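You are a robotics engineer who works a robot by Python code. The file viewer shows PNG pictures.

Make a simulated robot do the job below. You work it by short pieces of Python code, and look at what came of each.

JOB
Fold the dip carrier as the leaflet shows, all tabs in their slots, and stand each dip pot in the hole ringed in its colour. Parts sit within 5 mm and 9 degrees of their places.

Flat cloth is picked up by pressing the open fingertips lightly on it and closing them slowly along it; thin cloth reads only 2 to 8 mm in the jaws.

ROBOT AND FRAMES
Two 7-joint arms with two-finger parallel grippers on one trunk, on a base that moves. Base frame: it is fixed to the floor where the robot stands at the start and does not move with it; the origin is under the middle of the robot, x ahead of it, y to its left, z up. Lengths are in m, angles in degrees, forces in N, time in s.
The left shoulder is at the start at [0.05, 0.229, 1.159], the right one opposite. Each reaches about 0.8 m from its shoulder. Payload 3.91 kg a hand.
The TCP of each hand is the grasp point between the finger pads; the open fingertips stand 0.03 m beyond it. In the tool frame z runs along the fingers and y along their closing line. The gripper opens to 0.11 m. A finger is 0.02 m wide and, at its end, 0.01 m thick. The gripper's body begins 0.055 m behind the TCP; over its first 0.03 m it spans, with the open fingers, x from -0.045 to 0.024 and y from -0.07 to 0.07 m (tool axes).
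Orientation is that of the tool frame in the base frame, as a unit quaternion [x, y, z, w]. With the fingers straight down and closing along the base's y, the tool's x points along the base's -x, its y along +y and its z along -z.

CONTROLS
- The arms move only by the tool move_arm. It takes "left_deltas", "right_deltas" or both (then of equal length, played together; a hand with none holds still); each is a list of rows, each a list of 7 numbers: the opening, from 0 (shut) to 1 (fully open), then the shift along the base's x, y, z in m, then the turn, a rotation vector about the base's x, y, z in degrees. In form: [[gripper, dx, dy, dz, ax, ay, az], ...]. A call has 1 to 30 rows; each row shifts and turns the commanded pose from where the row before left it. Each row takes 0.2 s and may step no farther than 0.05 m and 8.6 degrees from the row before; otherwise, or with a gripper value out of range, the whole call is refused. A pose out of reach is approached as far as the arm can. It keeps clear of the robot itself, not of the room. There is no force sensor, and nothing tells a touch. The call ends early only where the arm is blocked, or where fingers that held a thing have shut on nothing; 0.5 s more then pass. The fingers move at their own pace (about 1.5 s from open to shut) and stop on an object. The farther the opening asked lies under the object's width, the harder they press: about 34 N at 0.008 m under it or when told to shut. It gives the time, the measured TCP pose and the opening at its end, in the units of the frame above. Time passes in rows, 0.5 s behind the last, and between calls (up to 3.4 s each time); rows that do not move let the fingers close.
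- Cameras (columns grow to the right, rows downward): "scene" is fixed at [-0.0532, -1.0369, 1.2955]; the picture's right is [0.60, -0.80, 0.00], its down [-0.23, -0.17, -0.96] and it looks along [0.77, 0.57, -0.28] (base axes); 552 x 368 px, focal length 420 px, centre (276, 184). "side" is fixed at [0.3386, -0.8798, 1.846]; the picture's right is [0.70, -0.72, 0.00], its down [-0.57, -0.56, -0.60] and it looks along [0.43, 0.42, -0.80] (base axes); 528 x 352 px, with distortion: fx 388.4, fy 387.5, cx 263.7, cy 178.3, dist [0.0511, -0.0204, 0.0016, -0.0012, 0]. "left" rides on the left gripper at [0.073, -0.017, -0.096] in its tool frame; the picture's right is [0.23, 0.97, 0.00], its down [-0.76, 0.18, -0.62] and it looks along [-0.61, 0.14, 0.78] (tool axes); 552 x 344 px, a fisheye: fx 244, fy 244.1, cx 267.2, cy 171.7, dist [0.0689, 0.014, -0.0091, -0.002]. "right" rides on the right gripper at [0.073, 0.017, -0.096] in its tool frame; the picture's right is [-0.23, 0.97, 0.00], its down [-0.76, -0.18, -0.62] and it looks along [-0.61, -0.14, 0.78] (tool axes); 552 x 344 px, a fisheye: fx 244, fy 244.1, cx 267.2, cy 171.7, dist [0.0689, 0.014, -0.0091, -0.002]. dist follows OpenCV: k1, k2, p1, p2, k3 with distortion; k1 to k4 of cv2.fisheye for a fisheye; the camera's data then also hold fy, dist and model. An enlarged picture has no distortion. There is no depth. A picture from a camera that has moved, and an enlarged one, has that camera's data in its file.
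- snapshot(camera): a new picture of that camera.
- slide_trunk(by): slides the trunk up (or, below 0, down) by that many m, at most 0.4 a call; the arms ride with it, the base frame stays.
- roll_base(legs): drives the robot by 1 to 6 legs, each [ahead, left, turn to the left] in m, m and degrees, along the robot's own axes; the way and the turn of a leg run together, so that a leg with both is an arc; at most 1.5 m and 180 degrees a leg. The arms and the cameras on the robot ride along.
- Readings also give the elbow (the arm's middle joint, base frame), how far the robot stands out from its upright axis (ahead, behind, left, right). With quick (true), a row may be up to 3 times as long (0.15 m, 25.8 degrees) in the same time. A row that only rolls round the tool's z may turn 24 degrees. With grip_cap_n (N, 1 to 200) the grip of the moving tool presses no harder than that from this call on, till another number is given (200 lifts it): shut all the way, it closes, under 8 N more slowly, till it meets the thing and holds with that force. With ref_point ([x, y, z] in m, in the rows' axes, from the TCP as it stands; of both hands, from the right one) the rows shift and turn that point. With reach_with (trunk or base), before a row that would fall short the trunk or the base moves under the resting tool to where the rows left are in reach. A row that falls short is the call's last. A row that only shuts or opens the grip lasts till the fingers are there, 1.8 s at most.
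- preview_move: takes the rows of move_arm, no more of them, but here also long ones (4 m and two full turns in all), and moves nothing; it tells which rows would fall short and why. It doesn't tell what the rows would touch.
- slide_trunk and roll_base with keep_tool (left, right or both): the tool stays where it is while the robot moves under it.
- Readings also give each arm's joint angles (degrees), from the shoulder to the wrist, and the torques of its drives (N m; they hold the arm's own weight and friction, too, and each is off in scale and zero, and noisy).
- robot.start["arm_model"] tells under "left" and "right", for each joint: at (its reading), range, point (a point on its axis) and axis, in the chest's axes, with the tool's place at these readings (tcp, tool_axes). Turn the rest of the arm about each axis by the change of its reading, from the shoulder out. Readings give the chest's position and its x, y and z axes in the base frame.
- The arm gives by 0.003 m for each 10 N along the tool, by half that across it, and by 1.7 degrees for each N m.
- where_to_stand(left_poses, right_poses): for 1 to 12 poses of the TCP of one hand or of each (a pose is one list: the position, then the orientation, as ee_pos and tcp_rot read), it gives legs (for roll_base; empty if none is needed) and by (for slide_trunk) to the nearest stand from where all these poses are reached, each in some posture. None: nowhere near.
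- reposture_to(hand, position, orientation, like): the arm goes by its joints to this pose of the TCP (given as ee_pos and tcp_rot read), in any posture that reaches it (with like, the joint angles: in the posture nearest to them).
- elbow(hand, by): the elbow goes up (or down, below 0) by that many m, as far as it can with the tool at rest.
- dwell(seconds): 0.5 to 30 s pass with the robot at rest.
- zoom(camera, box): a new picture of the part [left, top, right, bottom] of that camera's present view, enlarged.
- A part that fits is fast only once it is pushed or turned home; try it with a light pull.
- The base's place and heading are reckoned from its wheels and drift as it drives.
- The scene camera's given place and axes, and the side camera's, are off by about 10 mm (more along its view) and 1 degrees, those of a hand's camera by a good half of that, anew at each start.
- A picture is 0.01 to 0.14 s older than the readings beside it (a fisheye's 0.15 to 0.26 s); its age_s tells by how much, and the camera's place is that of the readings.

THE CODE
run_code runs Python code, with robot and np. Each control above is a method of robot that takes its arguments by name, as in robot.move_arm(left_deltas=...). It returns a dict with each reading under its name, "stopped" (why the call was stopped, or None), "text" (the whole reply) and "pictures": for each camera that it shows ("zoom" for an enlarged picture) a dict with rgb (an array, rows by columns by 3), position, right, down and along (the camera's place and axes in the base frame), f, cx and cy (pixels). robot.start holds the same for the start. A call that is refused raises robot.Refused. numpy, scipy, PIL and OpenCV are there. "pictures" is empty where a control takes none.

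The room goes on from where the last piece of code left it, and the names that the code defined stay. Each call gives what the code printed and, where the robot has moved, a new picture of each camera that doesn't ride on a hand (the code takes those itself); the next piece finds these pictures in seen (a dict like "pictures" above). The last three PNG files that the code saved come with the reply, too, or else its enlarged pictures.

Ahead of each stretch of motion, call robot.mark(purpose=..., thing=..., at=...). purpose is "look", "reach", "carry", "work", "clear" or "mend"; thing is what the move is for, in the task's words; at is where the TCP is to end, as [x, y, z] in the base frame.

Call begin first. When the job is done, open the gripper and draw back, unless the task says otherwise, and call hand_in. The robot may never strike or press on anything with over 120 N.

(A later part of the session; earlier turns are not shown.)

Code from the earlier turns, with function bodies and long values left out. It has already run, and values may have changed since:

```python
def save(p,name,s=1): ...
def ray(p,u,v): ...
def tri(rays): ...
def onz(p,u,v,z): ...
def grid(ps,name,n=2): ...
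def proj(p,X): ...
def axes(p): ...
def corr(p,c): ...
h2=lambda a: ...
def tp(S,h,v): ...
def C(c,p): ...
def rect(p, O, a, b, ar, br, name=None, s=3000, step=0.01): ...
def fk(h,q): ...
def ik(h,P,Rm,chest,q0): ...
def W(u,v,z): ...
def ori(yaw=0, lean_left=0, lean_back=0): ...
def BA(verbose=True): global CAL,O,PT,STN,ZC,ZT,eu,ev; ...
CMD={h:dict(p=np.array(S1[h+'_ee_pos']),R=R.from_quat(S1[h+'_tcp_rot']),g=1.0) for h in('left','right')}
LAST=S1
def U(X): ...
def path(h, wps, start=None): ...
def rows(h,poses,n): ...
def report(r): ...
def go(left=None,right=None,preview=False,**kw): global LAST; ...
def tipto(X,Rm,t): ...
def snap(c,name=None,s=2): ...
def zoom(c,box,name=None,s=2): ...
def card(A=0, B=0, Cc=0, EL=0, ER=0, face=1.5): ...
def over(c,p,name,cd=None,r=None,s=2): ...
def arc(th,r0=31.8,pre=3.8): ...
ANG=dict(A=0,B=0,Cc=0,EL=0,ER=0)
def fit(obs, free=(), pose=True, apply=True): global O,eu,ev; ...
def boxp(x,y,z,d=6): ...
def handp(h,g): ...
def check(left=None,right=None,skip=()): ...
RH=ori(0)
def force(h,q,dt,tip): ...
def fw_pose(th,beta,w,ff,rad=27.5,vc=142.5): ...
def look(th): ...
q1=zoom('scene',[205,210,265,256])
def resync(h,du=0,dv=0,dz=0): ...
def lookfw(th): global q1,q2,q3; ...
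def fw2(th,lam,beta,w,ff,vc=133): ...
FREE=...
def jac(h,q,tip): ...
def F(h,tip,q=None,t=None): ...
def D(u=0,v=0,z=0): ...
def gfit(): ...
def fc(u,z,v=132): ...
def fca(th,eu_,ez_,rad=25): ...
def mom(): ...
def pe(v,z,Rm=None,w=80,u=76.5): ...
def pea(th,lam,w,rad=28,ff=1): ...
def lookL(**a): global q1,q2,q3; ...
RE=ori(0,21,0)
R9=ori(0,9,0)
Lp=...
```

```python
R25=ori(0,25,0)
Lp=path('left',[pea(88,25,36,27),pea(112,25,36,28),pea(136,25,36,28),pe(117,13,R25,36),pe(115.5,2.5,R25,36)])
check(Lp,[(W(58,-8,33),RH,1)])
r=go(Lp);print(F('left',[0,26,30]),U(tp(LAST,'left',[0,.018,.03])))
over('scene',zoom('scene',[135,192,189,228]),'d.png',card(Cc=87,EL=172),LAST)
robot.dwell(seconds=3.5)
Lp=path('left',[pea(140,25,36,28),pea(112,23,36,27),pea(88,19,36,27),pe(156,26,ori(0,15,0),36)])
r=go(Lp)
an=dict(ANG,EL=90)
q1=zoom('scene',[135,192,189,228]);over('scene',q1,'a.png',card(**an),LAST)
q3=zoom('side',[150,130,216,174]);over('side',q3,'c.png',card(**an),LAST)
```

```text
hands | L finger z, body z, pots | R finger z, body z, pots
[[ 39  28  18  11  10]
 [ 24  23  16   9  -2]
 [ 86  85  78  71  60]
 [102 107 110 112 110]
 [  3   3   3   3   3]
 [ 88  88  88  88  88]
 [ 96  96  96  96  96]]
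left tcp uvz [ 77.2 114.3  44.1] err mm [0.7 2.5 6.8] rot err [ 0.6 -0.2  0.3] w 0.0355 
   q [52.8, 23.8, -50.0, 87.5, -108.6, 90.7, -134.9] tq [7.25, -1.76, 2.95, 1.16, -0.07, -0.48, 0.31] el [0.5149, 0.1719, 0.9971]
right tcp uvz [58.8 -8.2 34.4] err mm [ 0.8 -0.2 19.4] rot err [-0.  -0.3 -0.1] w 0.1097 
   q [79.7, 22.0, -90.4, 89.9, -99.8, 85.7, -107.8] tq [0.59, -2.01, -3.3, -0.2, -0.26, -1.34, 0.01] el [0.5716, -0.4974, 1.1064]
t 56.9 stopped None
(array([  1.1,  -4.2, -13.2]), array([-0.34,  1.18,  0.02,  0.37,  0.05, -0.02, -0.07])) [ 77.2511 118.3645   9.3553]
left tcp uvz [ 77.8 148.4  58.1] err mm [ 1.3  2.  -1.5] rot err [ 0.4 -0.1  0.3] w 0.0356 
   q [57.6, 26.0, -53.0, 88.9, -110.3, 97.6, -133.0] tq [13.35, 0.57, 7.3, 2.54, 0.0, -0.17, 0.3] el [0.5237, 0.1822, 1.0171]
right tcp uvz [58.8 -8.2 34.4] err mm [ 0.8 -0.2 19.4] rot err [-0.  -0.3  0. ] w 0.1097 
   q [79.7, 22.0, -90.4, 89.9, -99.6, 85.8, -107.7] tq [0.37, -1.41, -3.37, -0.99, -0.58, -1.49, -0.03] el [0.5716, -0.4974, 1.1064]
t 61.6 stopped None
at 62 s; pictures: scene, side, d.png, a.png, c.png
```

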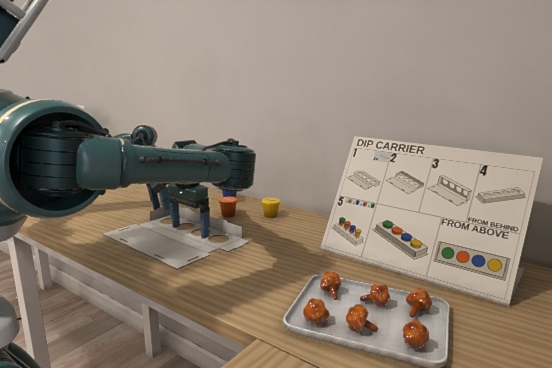

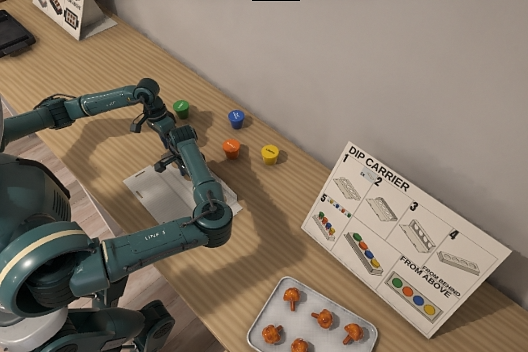

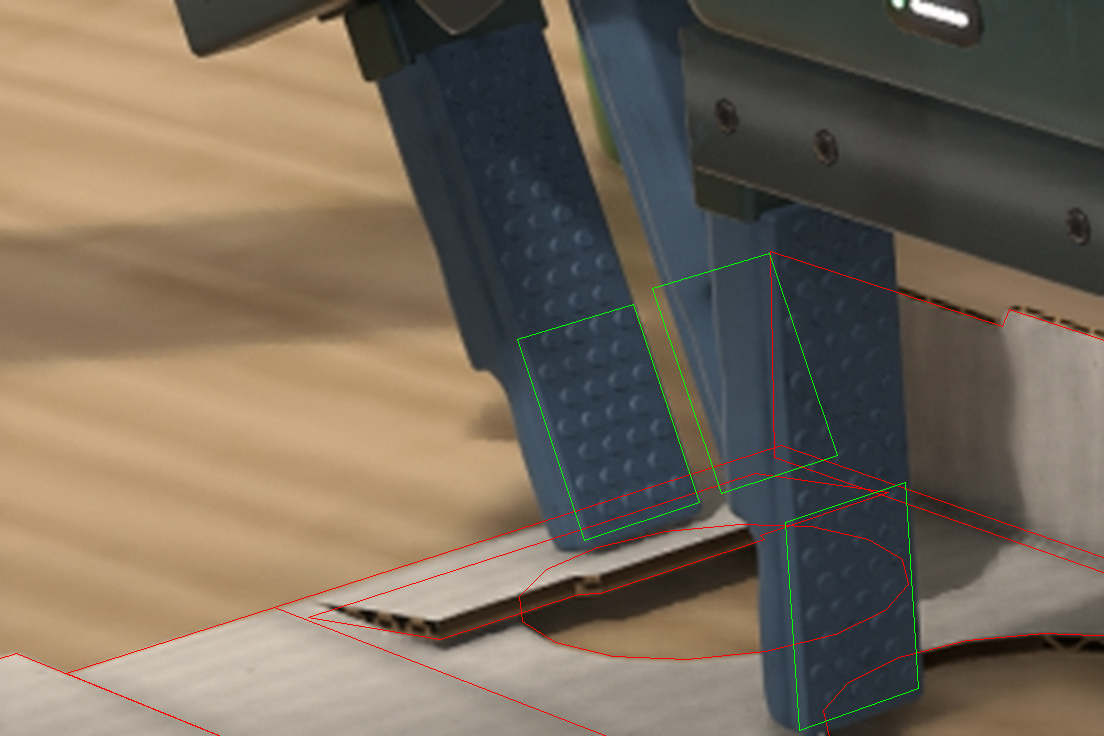

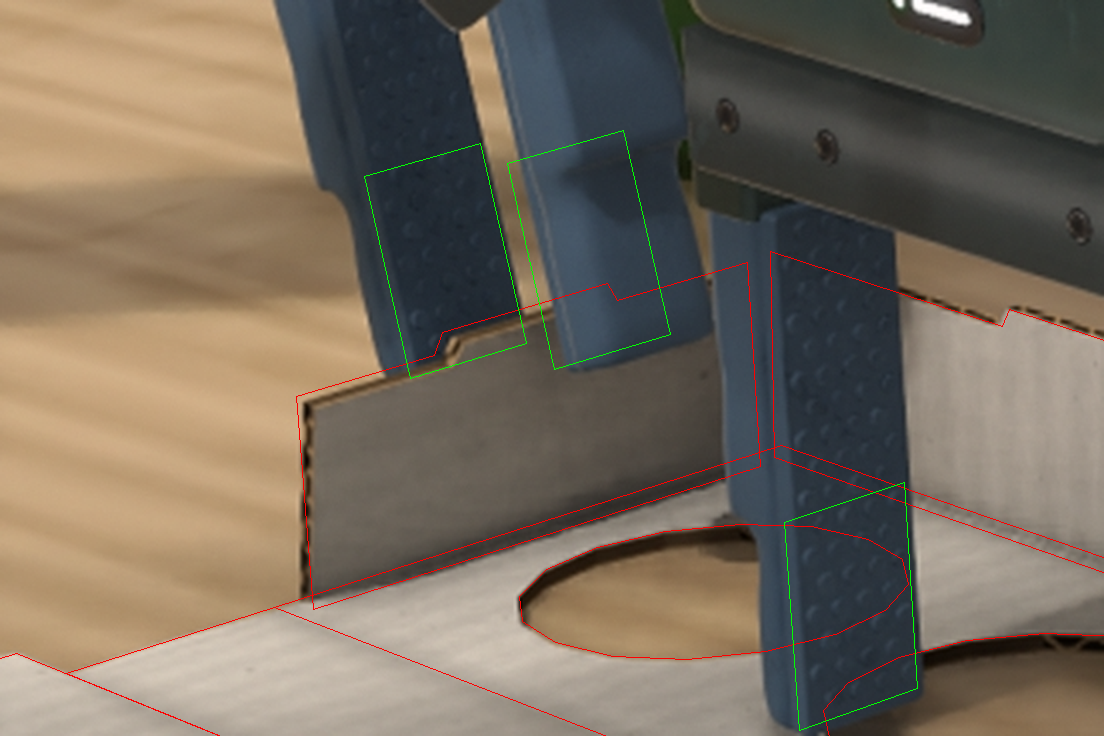

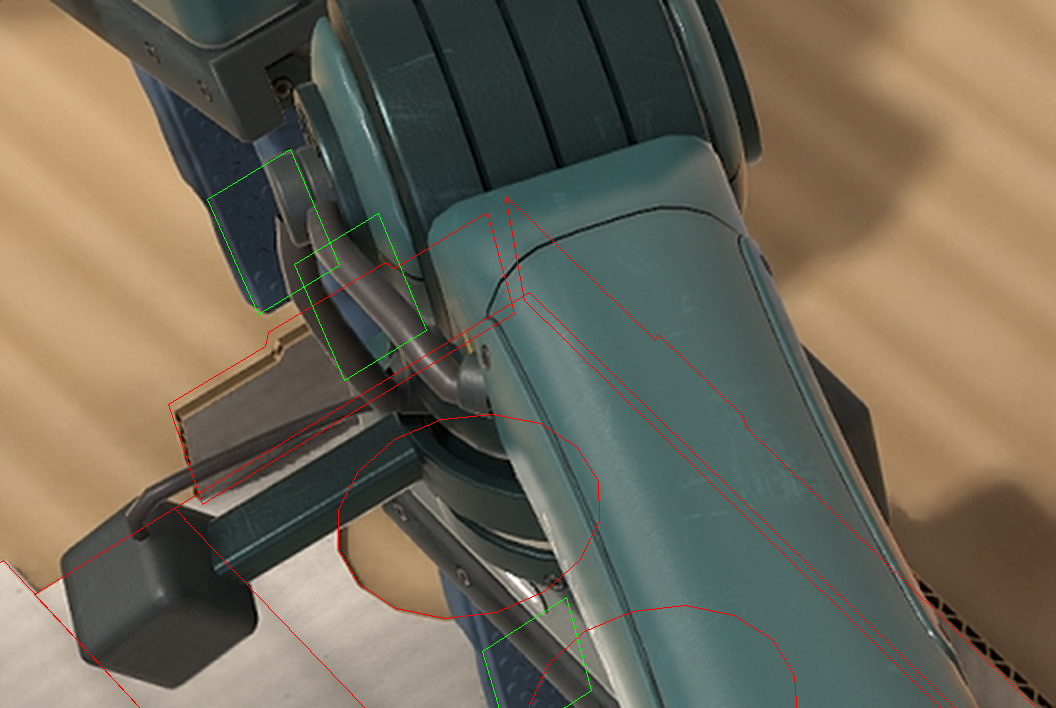

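```python
fit([('scene',q1,'end1',1,0,(309,404)),('side',q3,'end1',1,0,(178,415))],free=('EL',),pose=False)
R6=ori(0,8,0)
def pin(v,z=36.5): return (tipto(W(76.5,v,z),R6,[0,-18,22]),R6,36/110,1)
r=go(path('left',[pin(133),pin(138),pin(140.6),pin(140.6)]));print(U(tp(LAST,'left',[0,-.018,.022])))
def lookEL():
    global q1,q3
    an=dict(ANG,EL=90.3)
    q1=zoom('scene',[141,202,171,226]);over('scene',q1,'a.png',card(face=0,**an),LAST)
    q3=zoom('side',[155,145,185,165]);over('side',q3,'c.png',card(face=0,**an),LAST)
lookEL()
```

```text
shift [-0.0002  0.      0.0004] {'EL': 98.4} res [ 0.4 -0.  -0.  -0.4]
[ 0.6358 -0.2119  0.8622] -3.6627068698057115
left tcp uvz [ 76.5 161.5  54.4] err mm [-0.   0.  -1.4] rot err [ 0.5 -0.2  0.3] w 0.0356 
   q [58.8, 25.7, -55.1, 88.9, -114.3, 101.7, -132.3] tq [12.39, 0.94, 7.17, 3.14, -0.02, -0.08, 0.3] el [0.526, 0.1808, 1.0217]
right tcp uvz [58.8 -8.2 34.4] err mm [ 0.8 -0.2 19.4] rot err [-0.  -0.3  0. ] w 0.1097 
   q [79.7, 22.0, -90.4, 89.9, -99.7, 85.8, -107.7] tq [0.2, -1.17, -3.29, -0.43, -0.53, -1.56, -0.04] el [0.5716, -0.4974, 1.1064]
t 62.4 stopped None
[ 76.6713 140.7954  34.9307]
at 62 s; pictures: scene, side, a.png, c.png
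```

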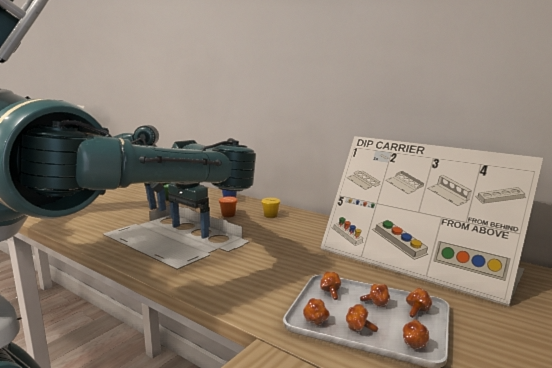

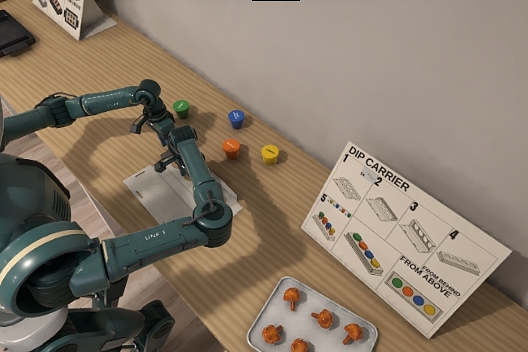

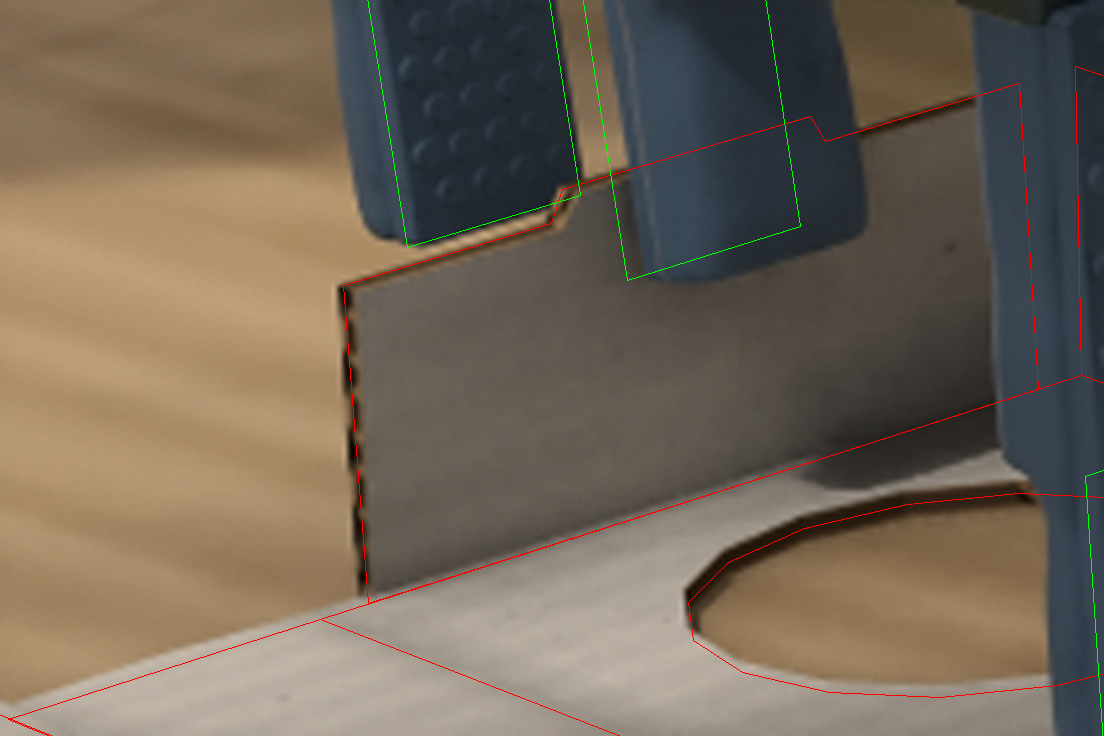

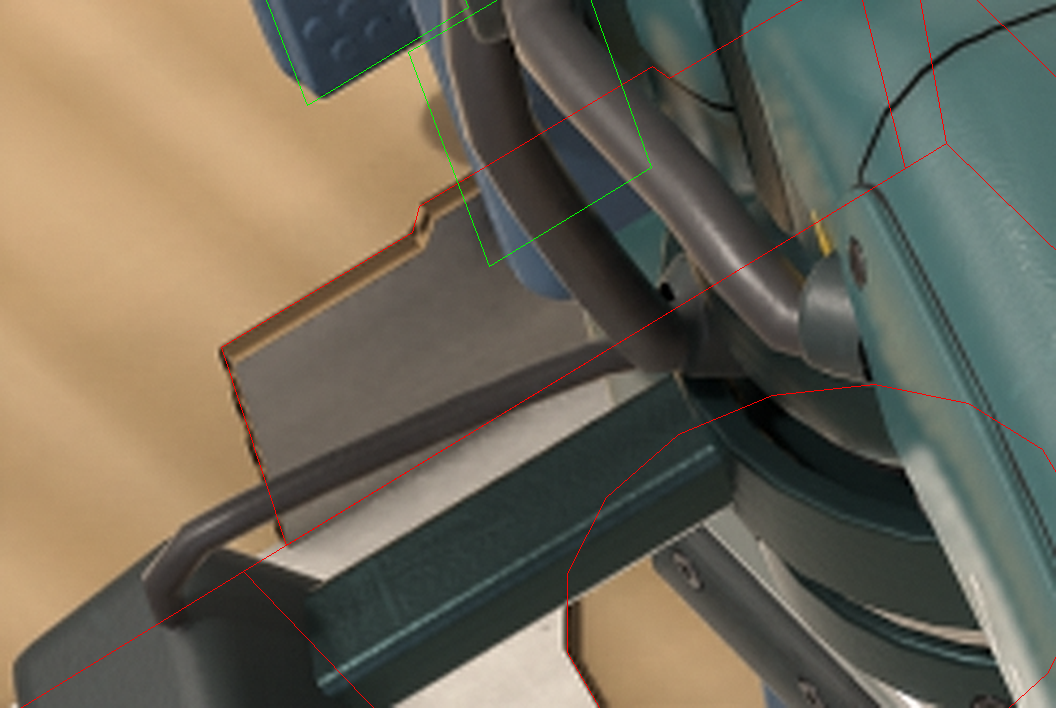

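```python
r=go(path('left',[pin(141.7),pin(141.7)]));print(U(tp(LAST,'left',[0,-.018,.022])))
lookEL()
q2=zoom('left',[170,50,320,190]);over('left',q2,'b.png',card(face=0,**dict(ANG,EL=90.3)),LAST)
```

```text
left tcp uvz [ 76.8 161.7  54.1] err mm [ 0.3 -0.9 -1.7] rot err [ 0.4 -0.1  0.2] w 0.0356 
   q [58.8, 25.7, -55.1, 88.8, -114.2, 101.7, -132.4] tq [12.79, 0.78, 7.02, 3.21, -0.06, -0.12, 0.28] el [0.526, 0.1808, 1.0217]
right tcp uvz [58.8 -8.2 34.4] err mm [ 0.8 -0.2 19.4] rot err [-0.  -0.3  0. ] w 0.1097 
   q [79.7, 22.0, -90.4, 89.9, -99.7, 85.8, -107.7] tq [0.43, -1.63, -3.58, -1.04, -0.57, -1.47, 0.0] el [0.5716, -0.4974, 1.1064]
t 62.9 stopped None
[ 76.879  140.9738  34.673 ]
at 63 s; pictures: scene, side, a.png, c.png, b.png
```

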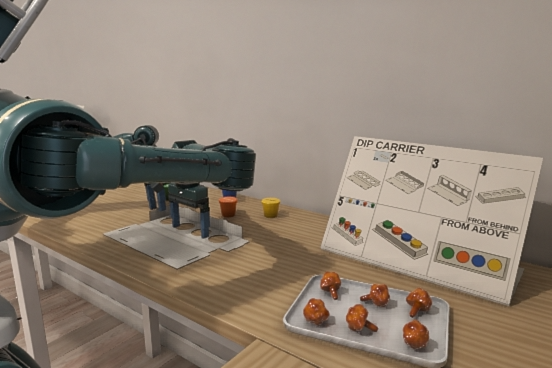

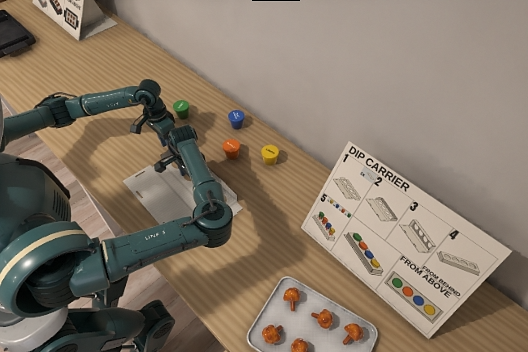

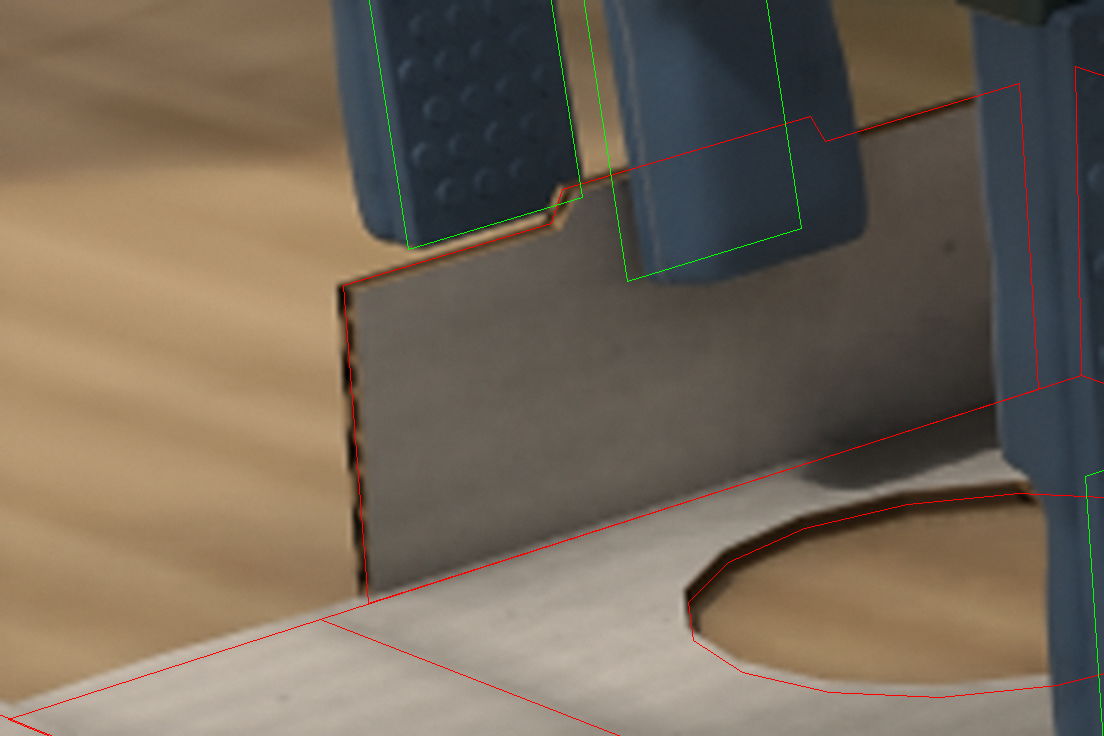

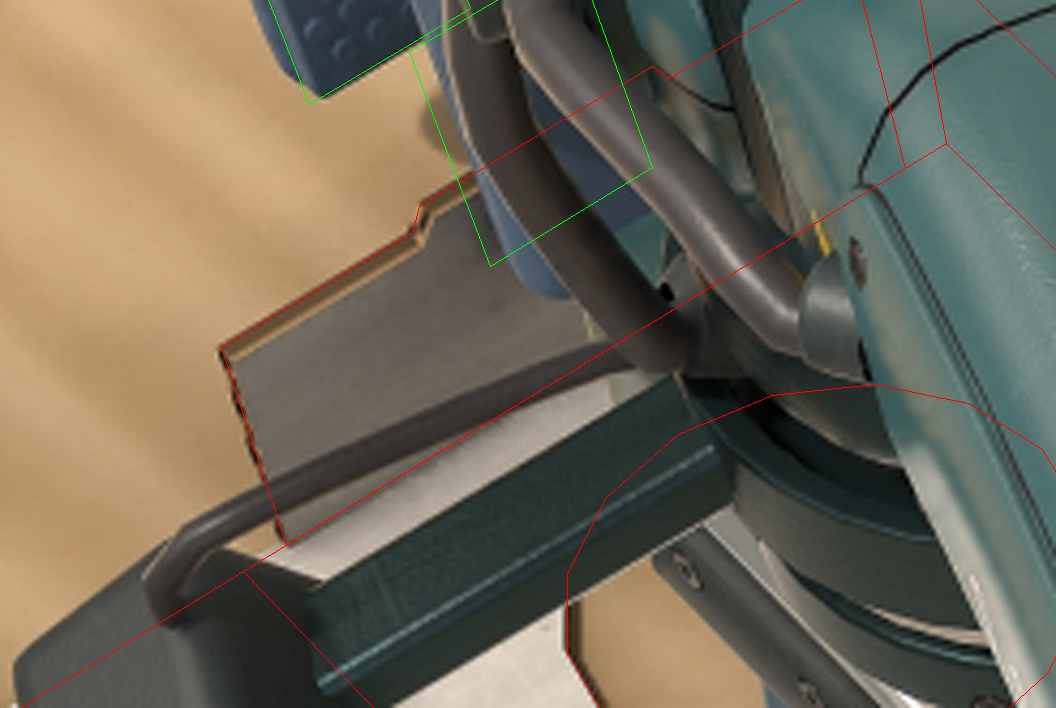

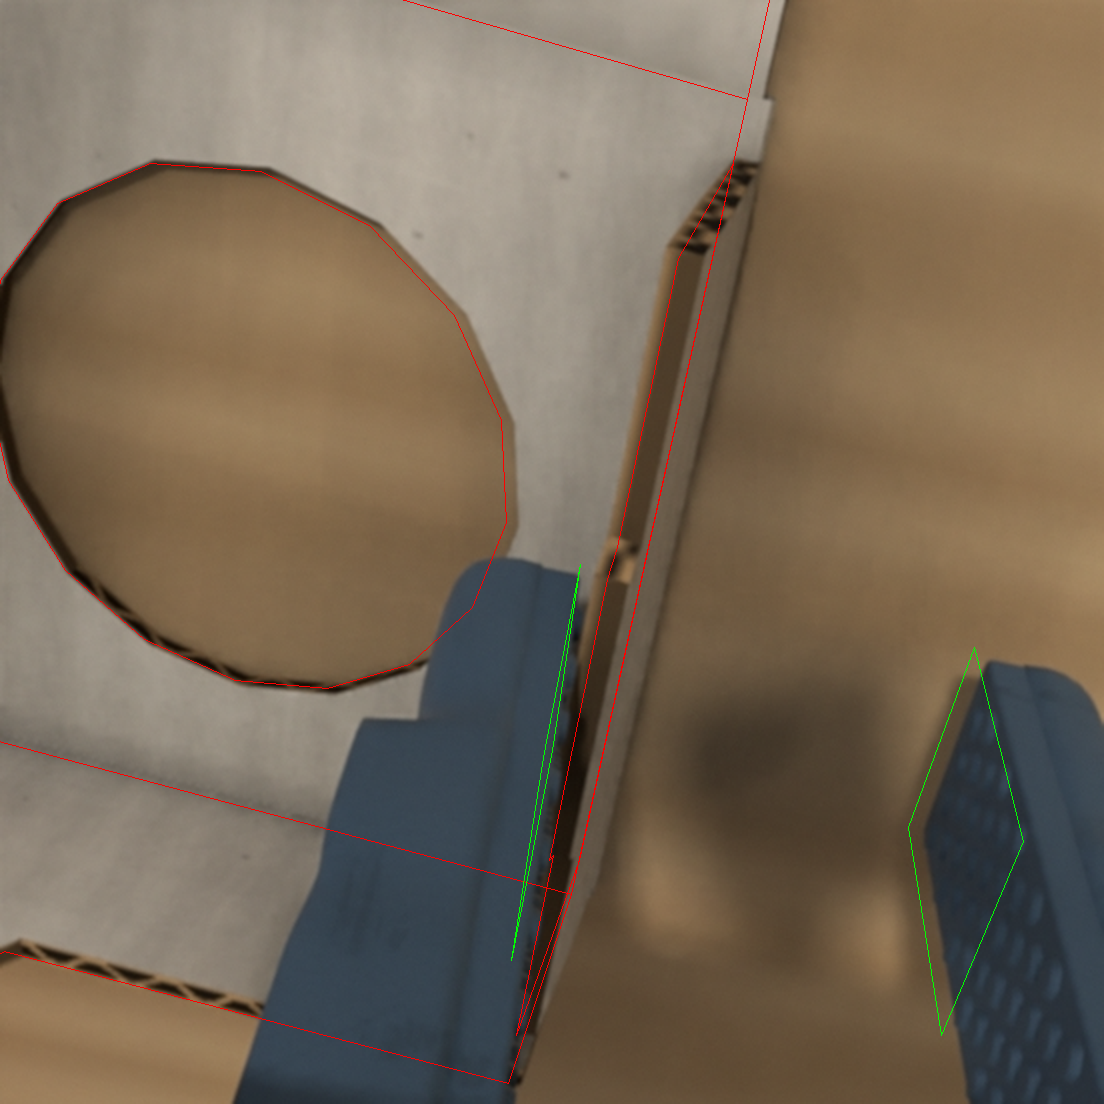

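```python
r=go(path('left',[pin(142.7),pin(142.7)]));print(U(tp(LAST,'left',[0,-.018,.022])))
lookEL()
q2=zoom('left',[170,50,320,190]);over('left',q2,'b.png',card(face=0,**dict(ANG,EL=90.3)),LAST)
```

```text
left tcp uvz [ 78.1 164.2  53.2] err mm [ 1.6  0.6 -2.6] rot err [ 0.4 -0.1  0.5] w 0.0356 
   q [58.8, 25.9, -55.1, 88.8, -114.2, 101.6, -132.6] tq [12.19, 0.9, 7.22, 2.69, 0.03, -0.14, 0.28] el [0.5242, 0.1811, 1.0226]
right tcp uvz [58.8 -8.2 34.4] err mm [ 0.8 -0.2 19.4] rot err [-0.  -0.3  0. ] w 0.1097 
   q [79.7, 22.0, -90.4, 89.9, -99.7, 85.8, -107.7] tq [0.79, -1.45, -3.43, -0.72, -0.52, -1.43, 0.04] el [0.5716, -0.4974, 1.1064]
t 63.4 stopped None
[ 78.3002 143.4651  33.7732]
at 63 s; pictures: scene, side, a.png, c.png, b.png
```

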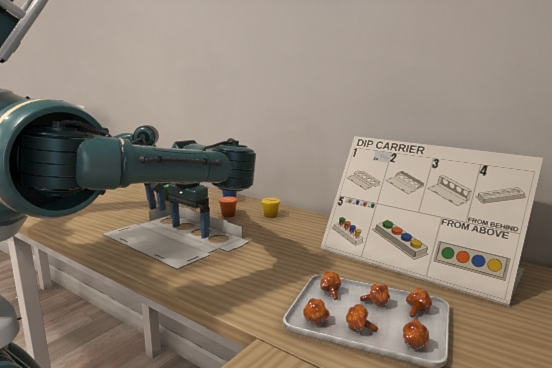

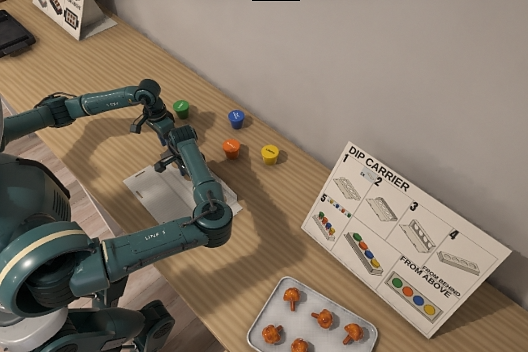

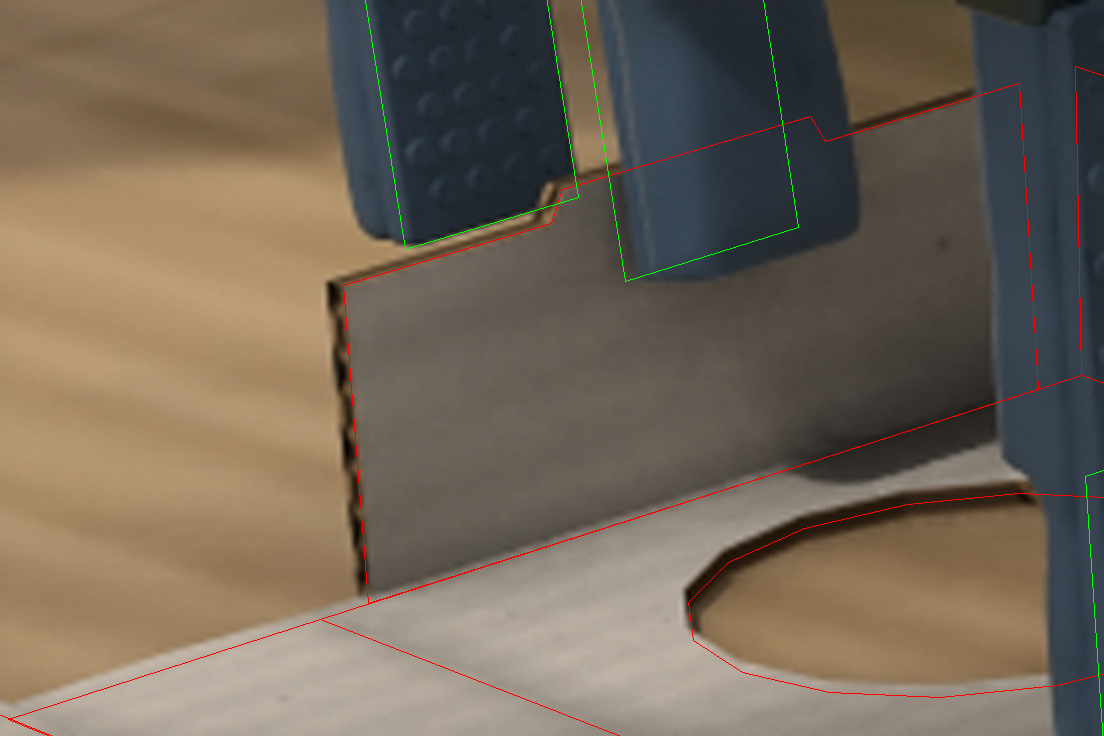

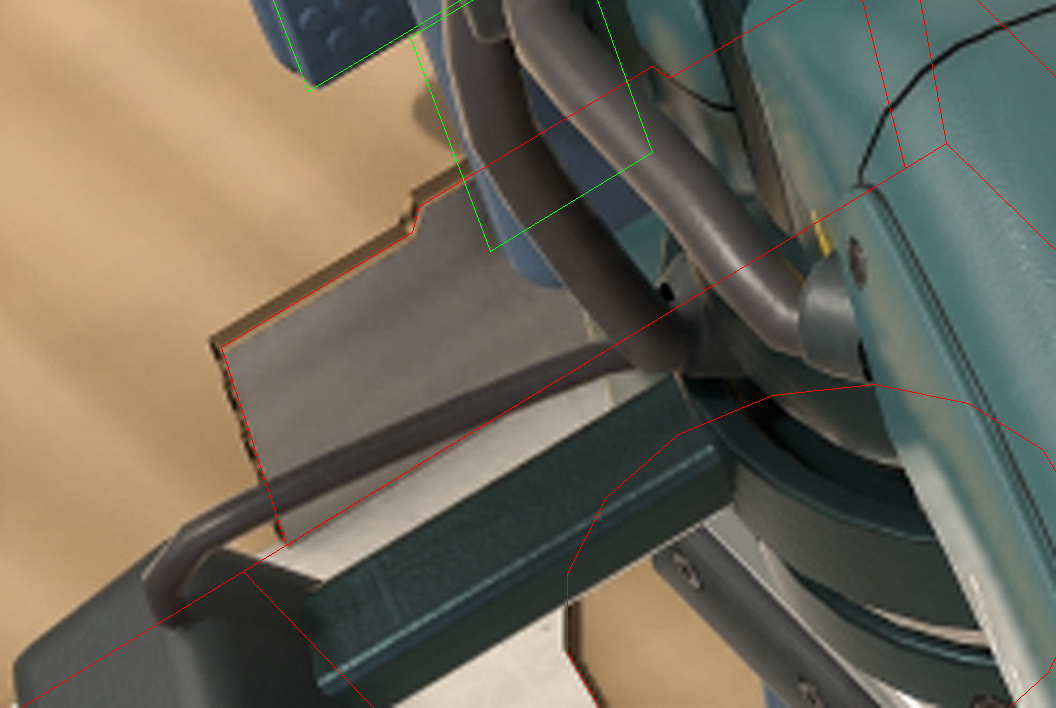

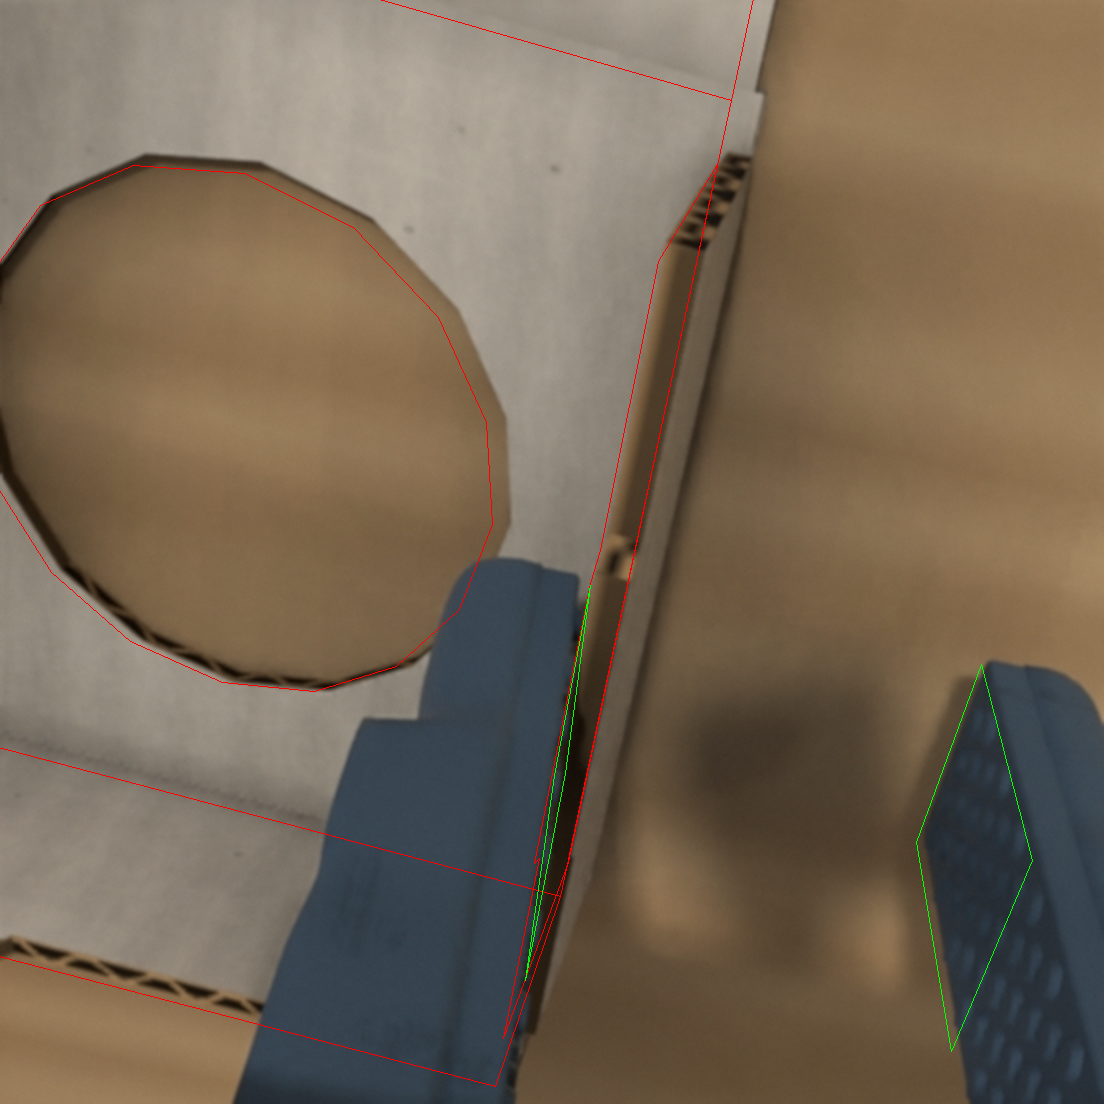

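```python
ANG['EL']=89.5
def pr(v,z,lam,w=44,u=76.5): Rm=ori(0,-lam,0);return (tipto(W(u,-v,z),Rm,[0,-w/2,30]),Rm,w/110,1)
def pra(th,lam,w=44,rad=26,ff=1):
    t=np.radians(th);return pr(143.7+rad*np.cos(t)+(1.3-ff)*np.sin(t),1.5+rad*np.sin(t)+(ff-1.3)*np.cos(t),lam,w)
R0=ori(0);PW=W(75.8,67,30.6)
p=CMD['left']['p']
Lp=path('left',[(p+D(0,-6,3),None,None,1),(p+D(0,-9,24),ori(0,5,0),42/110,2),(W(76,110,76),ori(0,2,0),None,3),(W(76,70,55),R0,None,3),(PW+D(z=7),R0,None,1),(PW,R0,None,2)])
Rp=path('right',[(W(58,-8,36),R0,1,1),(W(60,-20,54),ori(0,-4,0),.8,1),pr(150,24,25)[:3]+(4,),pr(186,15,35)[:3]+(2,),pr(187,8,35)[:3]+(2,)])
check(Lp,Rp);go(Lp,Rp,preview=True)
print(ik('right',Rp[-1][0],Rp[-1][1],np.array(LAST['chest position']),np.array(LAST['right_joint angles'])))
```

```text
hands | L finger z, body z, pots | R finger z, body z, pots
[[ 46  60  94 113 134 156 169 175 161 155 154 153]
 [ 25  36  47  46  46  45  38  32  25   8   4   1]
 [104 117 129 129 129 129 123 116 110  93  89  86]
 [108 116 124 130 131 124 118 108  99  87  85  84]
 [  6  20  21  20  20  20  14   9   6   2   2   2]
 [ 91 104 100  94  89  83  72  61  57  54  54  54]
 [ 97 107 114 129 139 152 166 180 181 181 181 181]]
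12 every row is in reach
(array([  64.2298,   59.7202,  -73.2706,   93.9561,  -72.7528,   65.7874, -151.3292]), np.float64(0.0037447086718290336), array([ 0.432 , -0.6572,  1.09  ]))
at 63 s; pictures: scene, side
```

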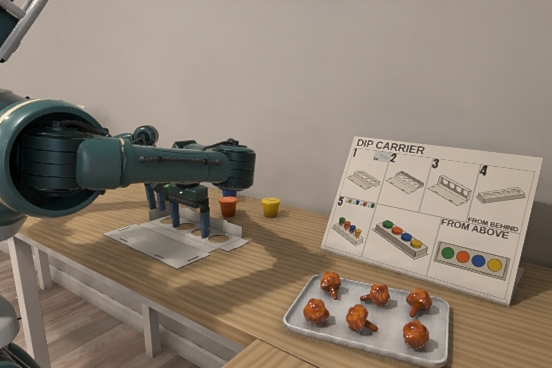

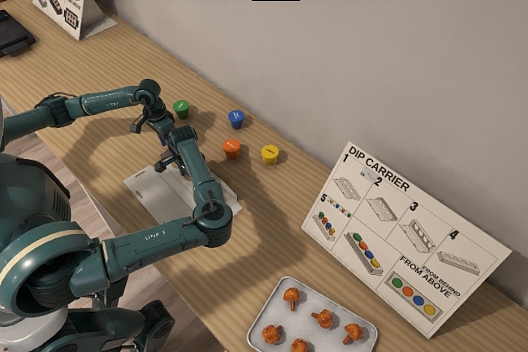

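```python
robot.mark(purpose='reach',thing='dip carrier, right end flap',at=list(Rp[-1][0]))
r=go(Lp,Rp);print(F('left',[0,0,30]),F('right',[0,-30,30]),U(tp(LAST,'right',[0,-.022,.03])))
over('scene',zoom('scene',[98,175,262,280]),'a.png',card(**ANG),r)
over('side',zoom('side',[115,135,255,250]),'b.png',card(**ANG),r)
snap('left','c.png');
```

```text
left tcp uvz [78.5 68.2 31. ] err mm [2.7 1.2 0.4] rot err [0.  0.1 0.3] w 0.0425 
   q [67.8, 11.8, -72.4, 78.7, -113.9, 97.5, -121.6] tq [11.16, -0.35, 6.0, 1.48, -0.21, -0.26, 0.32] el [0.5639, 0.1054, 1.0491]
right tcp uvz [  77.6 -187.4   44.6] err mm [ 1.1 -1.3 -0.6] rot err [-0.1 -0.3 -0. ] w 0.0444 
   q [64.4, 60.6, -73.8, 94.7, -72.6, 65.2, -151.4] tq [10.97, 3.19, 5.89, 1.72, 0.27, -0.33, 0.03] el [0.4295, -0.6571, 1.093]
t 66.3 stopped None
(array([ 0.9, -0.4, -5.5]), array([ 0.05, -0.23, -0.08,  0.02, -0.01,  0.01, -0.05])) (array([ 0.1, -0.1,  0.2]), array([-0.03, -0.58,  0.21, -0.44,  0.01,  0.05, -0.07])) [  77.7479 -188.2887    7.4173]
at 66 s; pictures: scene, side, a.png, b.png, c.png
```

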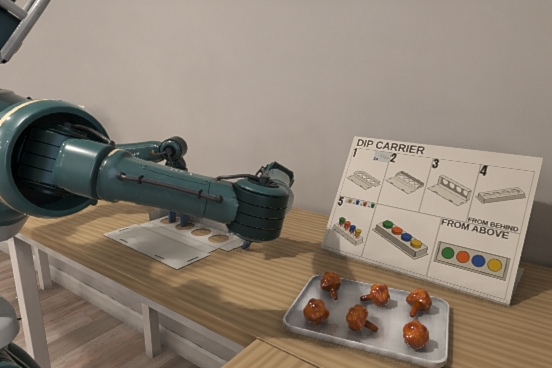

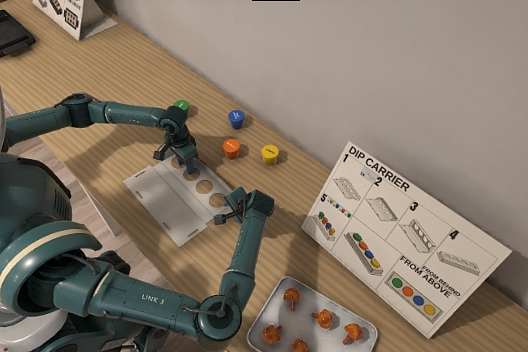

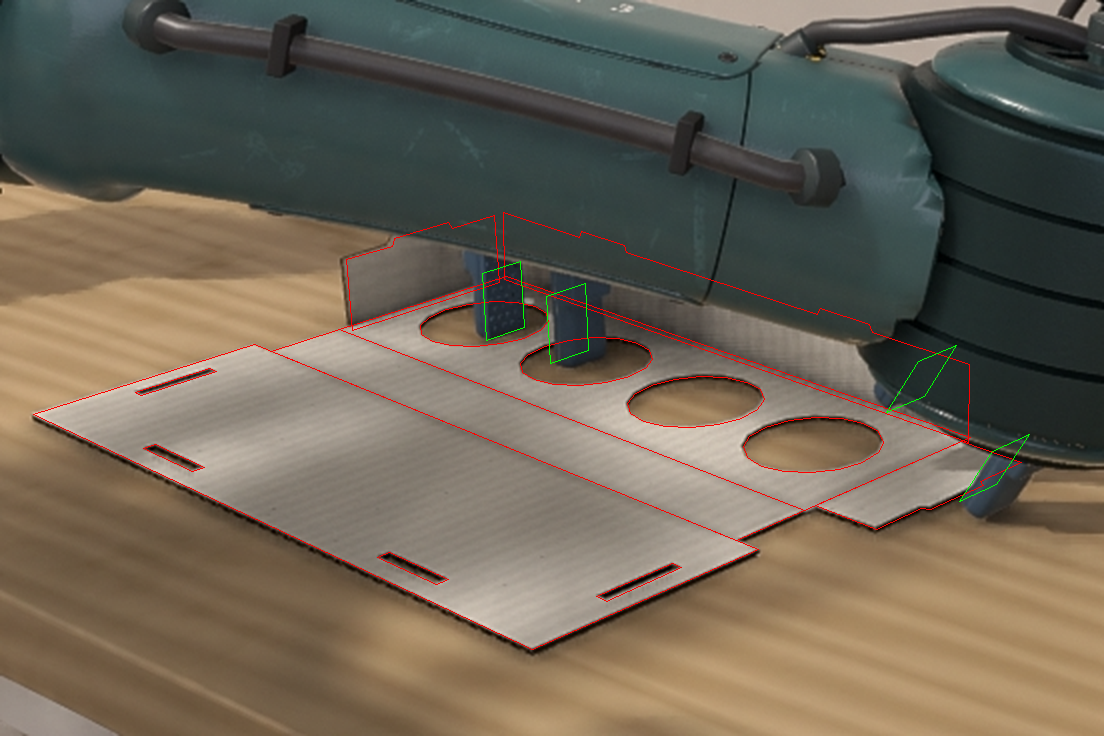

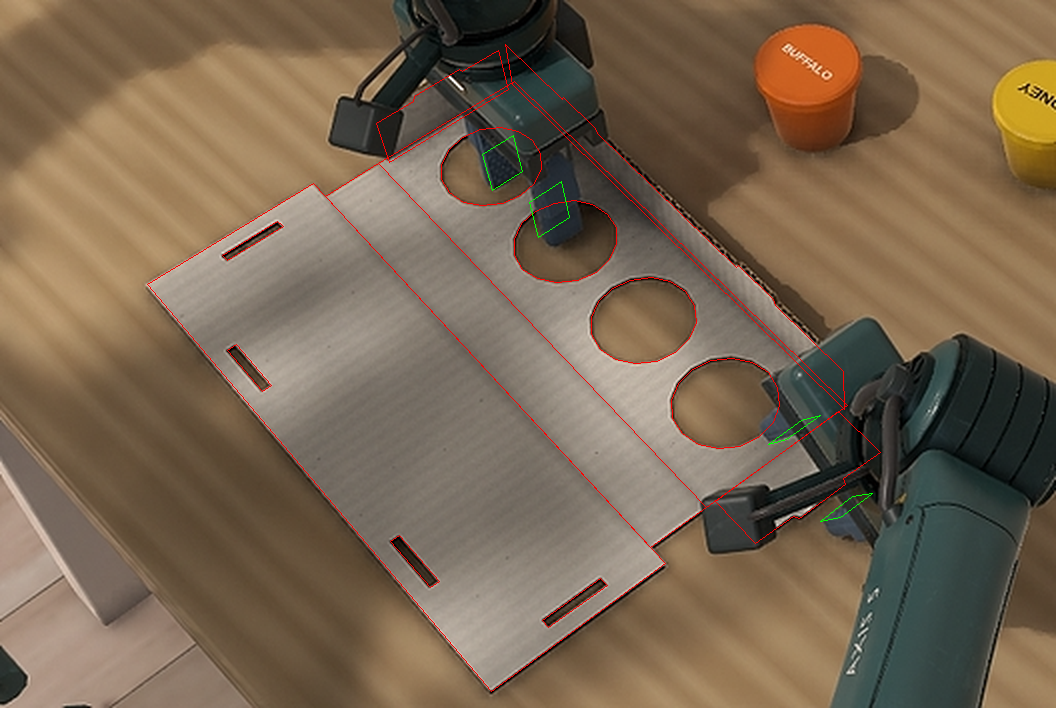

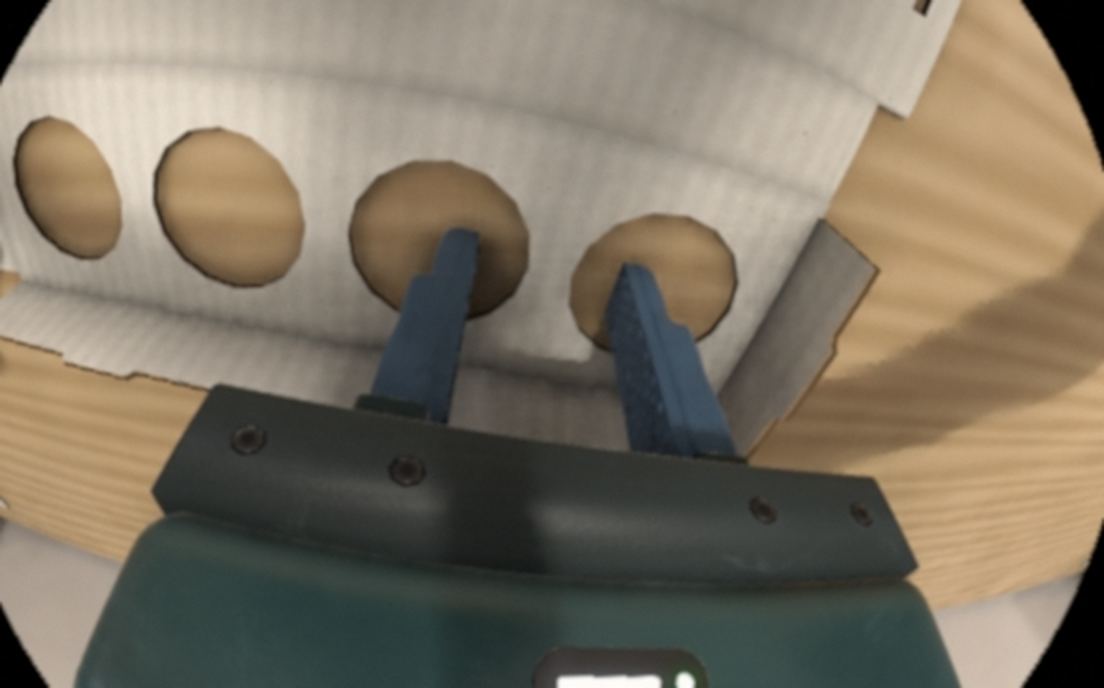

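```python
FREE['right'].append((LAST['right_joint angles'],LAST['right_joint torques']));gfit()
robot.mark(purpose='work',thing='dip carrier, right end flap',at=list(PW+D(z=24)))
r=go(path('left',[(PW,R0,0,1),(PW+D(z=24),R0,0,3),(None,None,None,1)]),grip_cap_n=27)
def cardz(dz,**a): return {k:[x+np.array([0,0,dz]) for x in v] for k,v in card(**a).items()}
over('scene',zoom('scene',[160,205,262,273]),'a.png',cardz(21,**ANG),r)
over('right',zoom('right',[170,70,320,200]),'b.png',cardz(21,**ANG),r)
```

```text
left tcp uvz [76.5 67.6 54.4] err mm [ 0.7  0.6 -0.2] rot err [ 0.2 -0.   0.2] w 0.0153 
   q [69.8, 12.1, -71.5, 80.7, -112.1, 99.9, -120.2] tq [13.03, -0.61, 7.48, 2.41, -0.06, -0.02, 0.24] el [0.5643, 0.1086, 1.0608]
right tcp uvz [  77.8 -187.7   44.3] err mm [ 1.3 -1.5 -0.9] rot err [-0.1 -0.3 -0. ] w 0.0444 
   q [64.4, 60.6, -73.8, 94.7, -72.6, 65.2, -151.4] tq [11.19, 2.55, 6.07, 1.25, 0.32, -0.3, -0.06] el [0.4295, -0.6571, 1.093]
t 68.9 stopped None
at 69 s; pictures: scene, side, a.png, b.png
```

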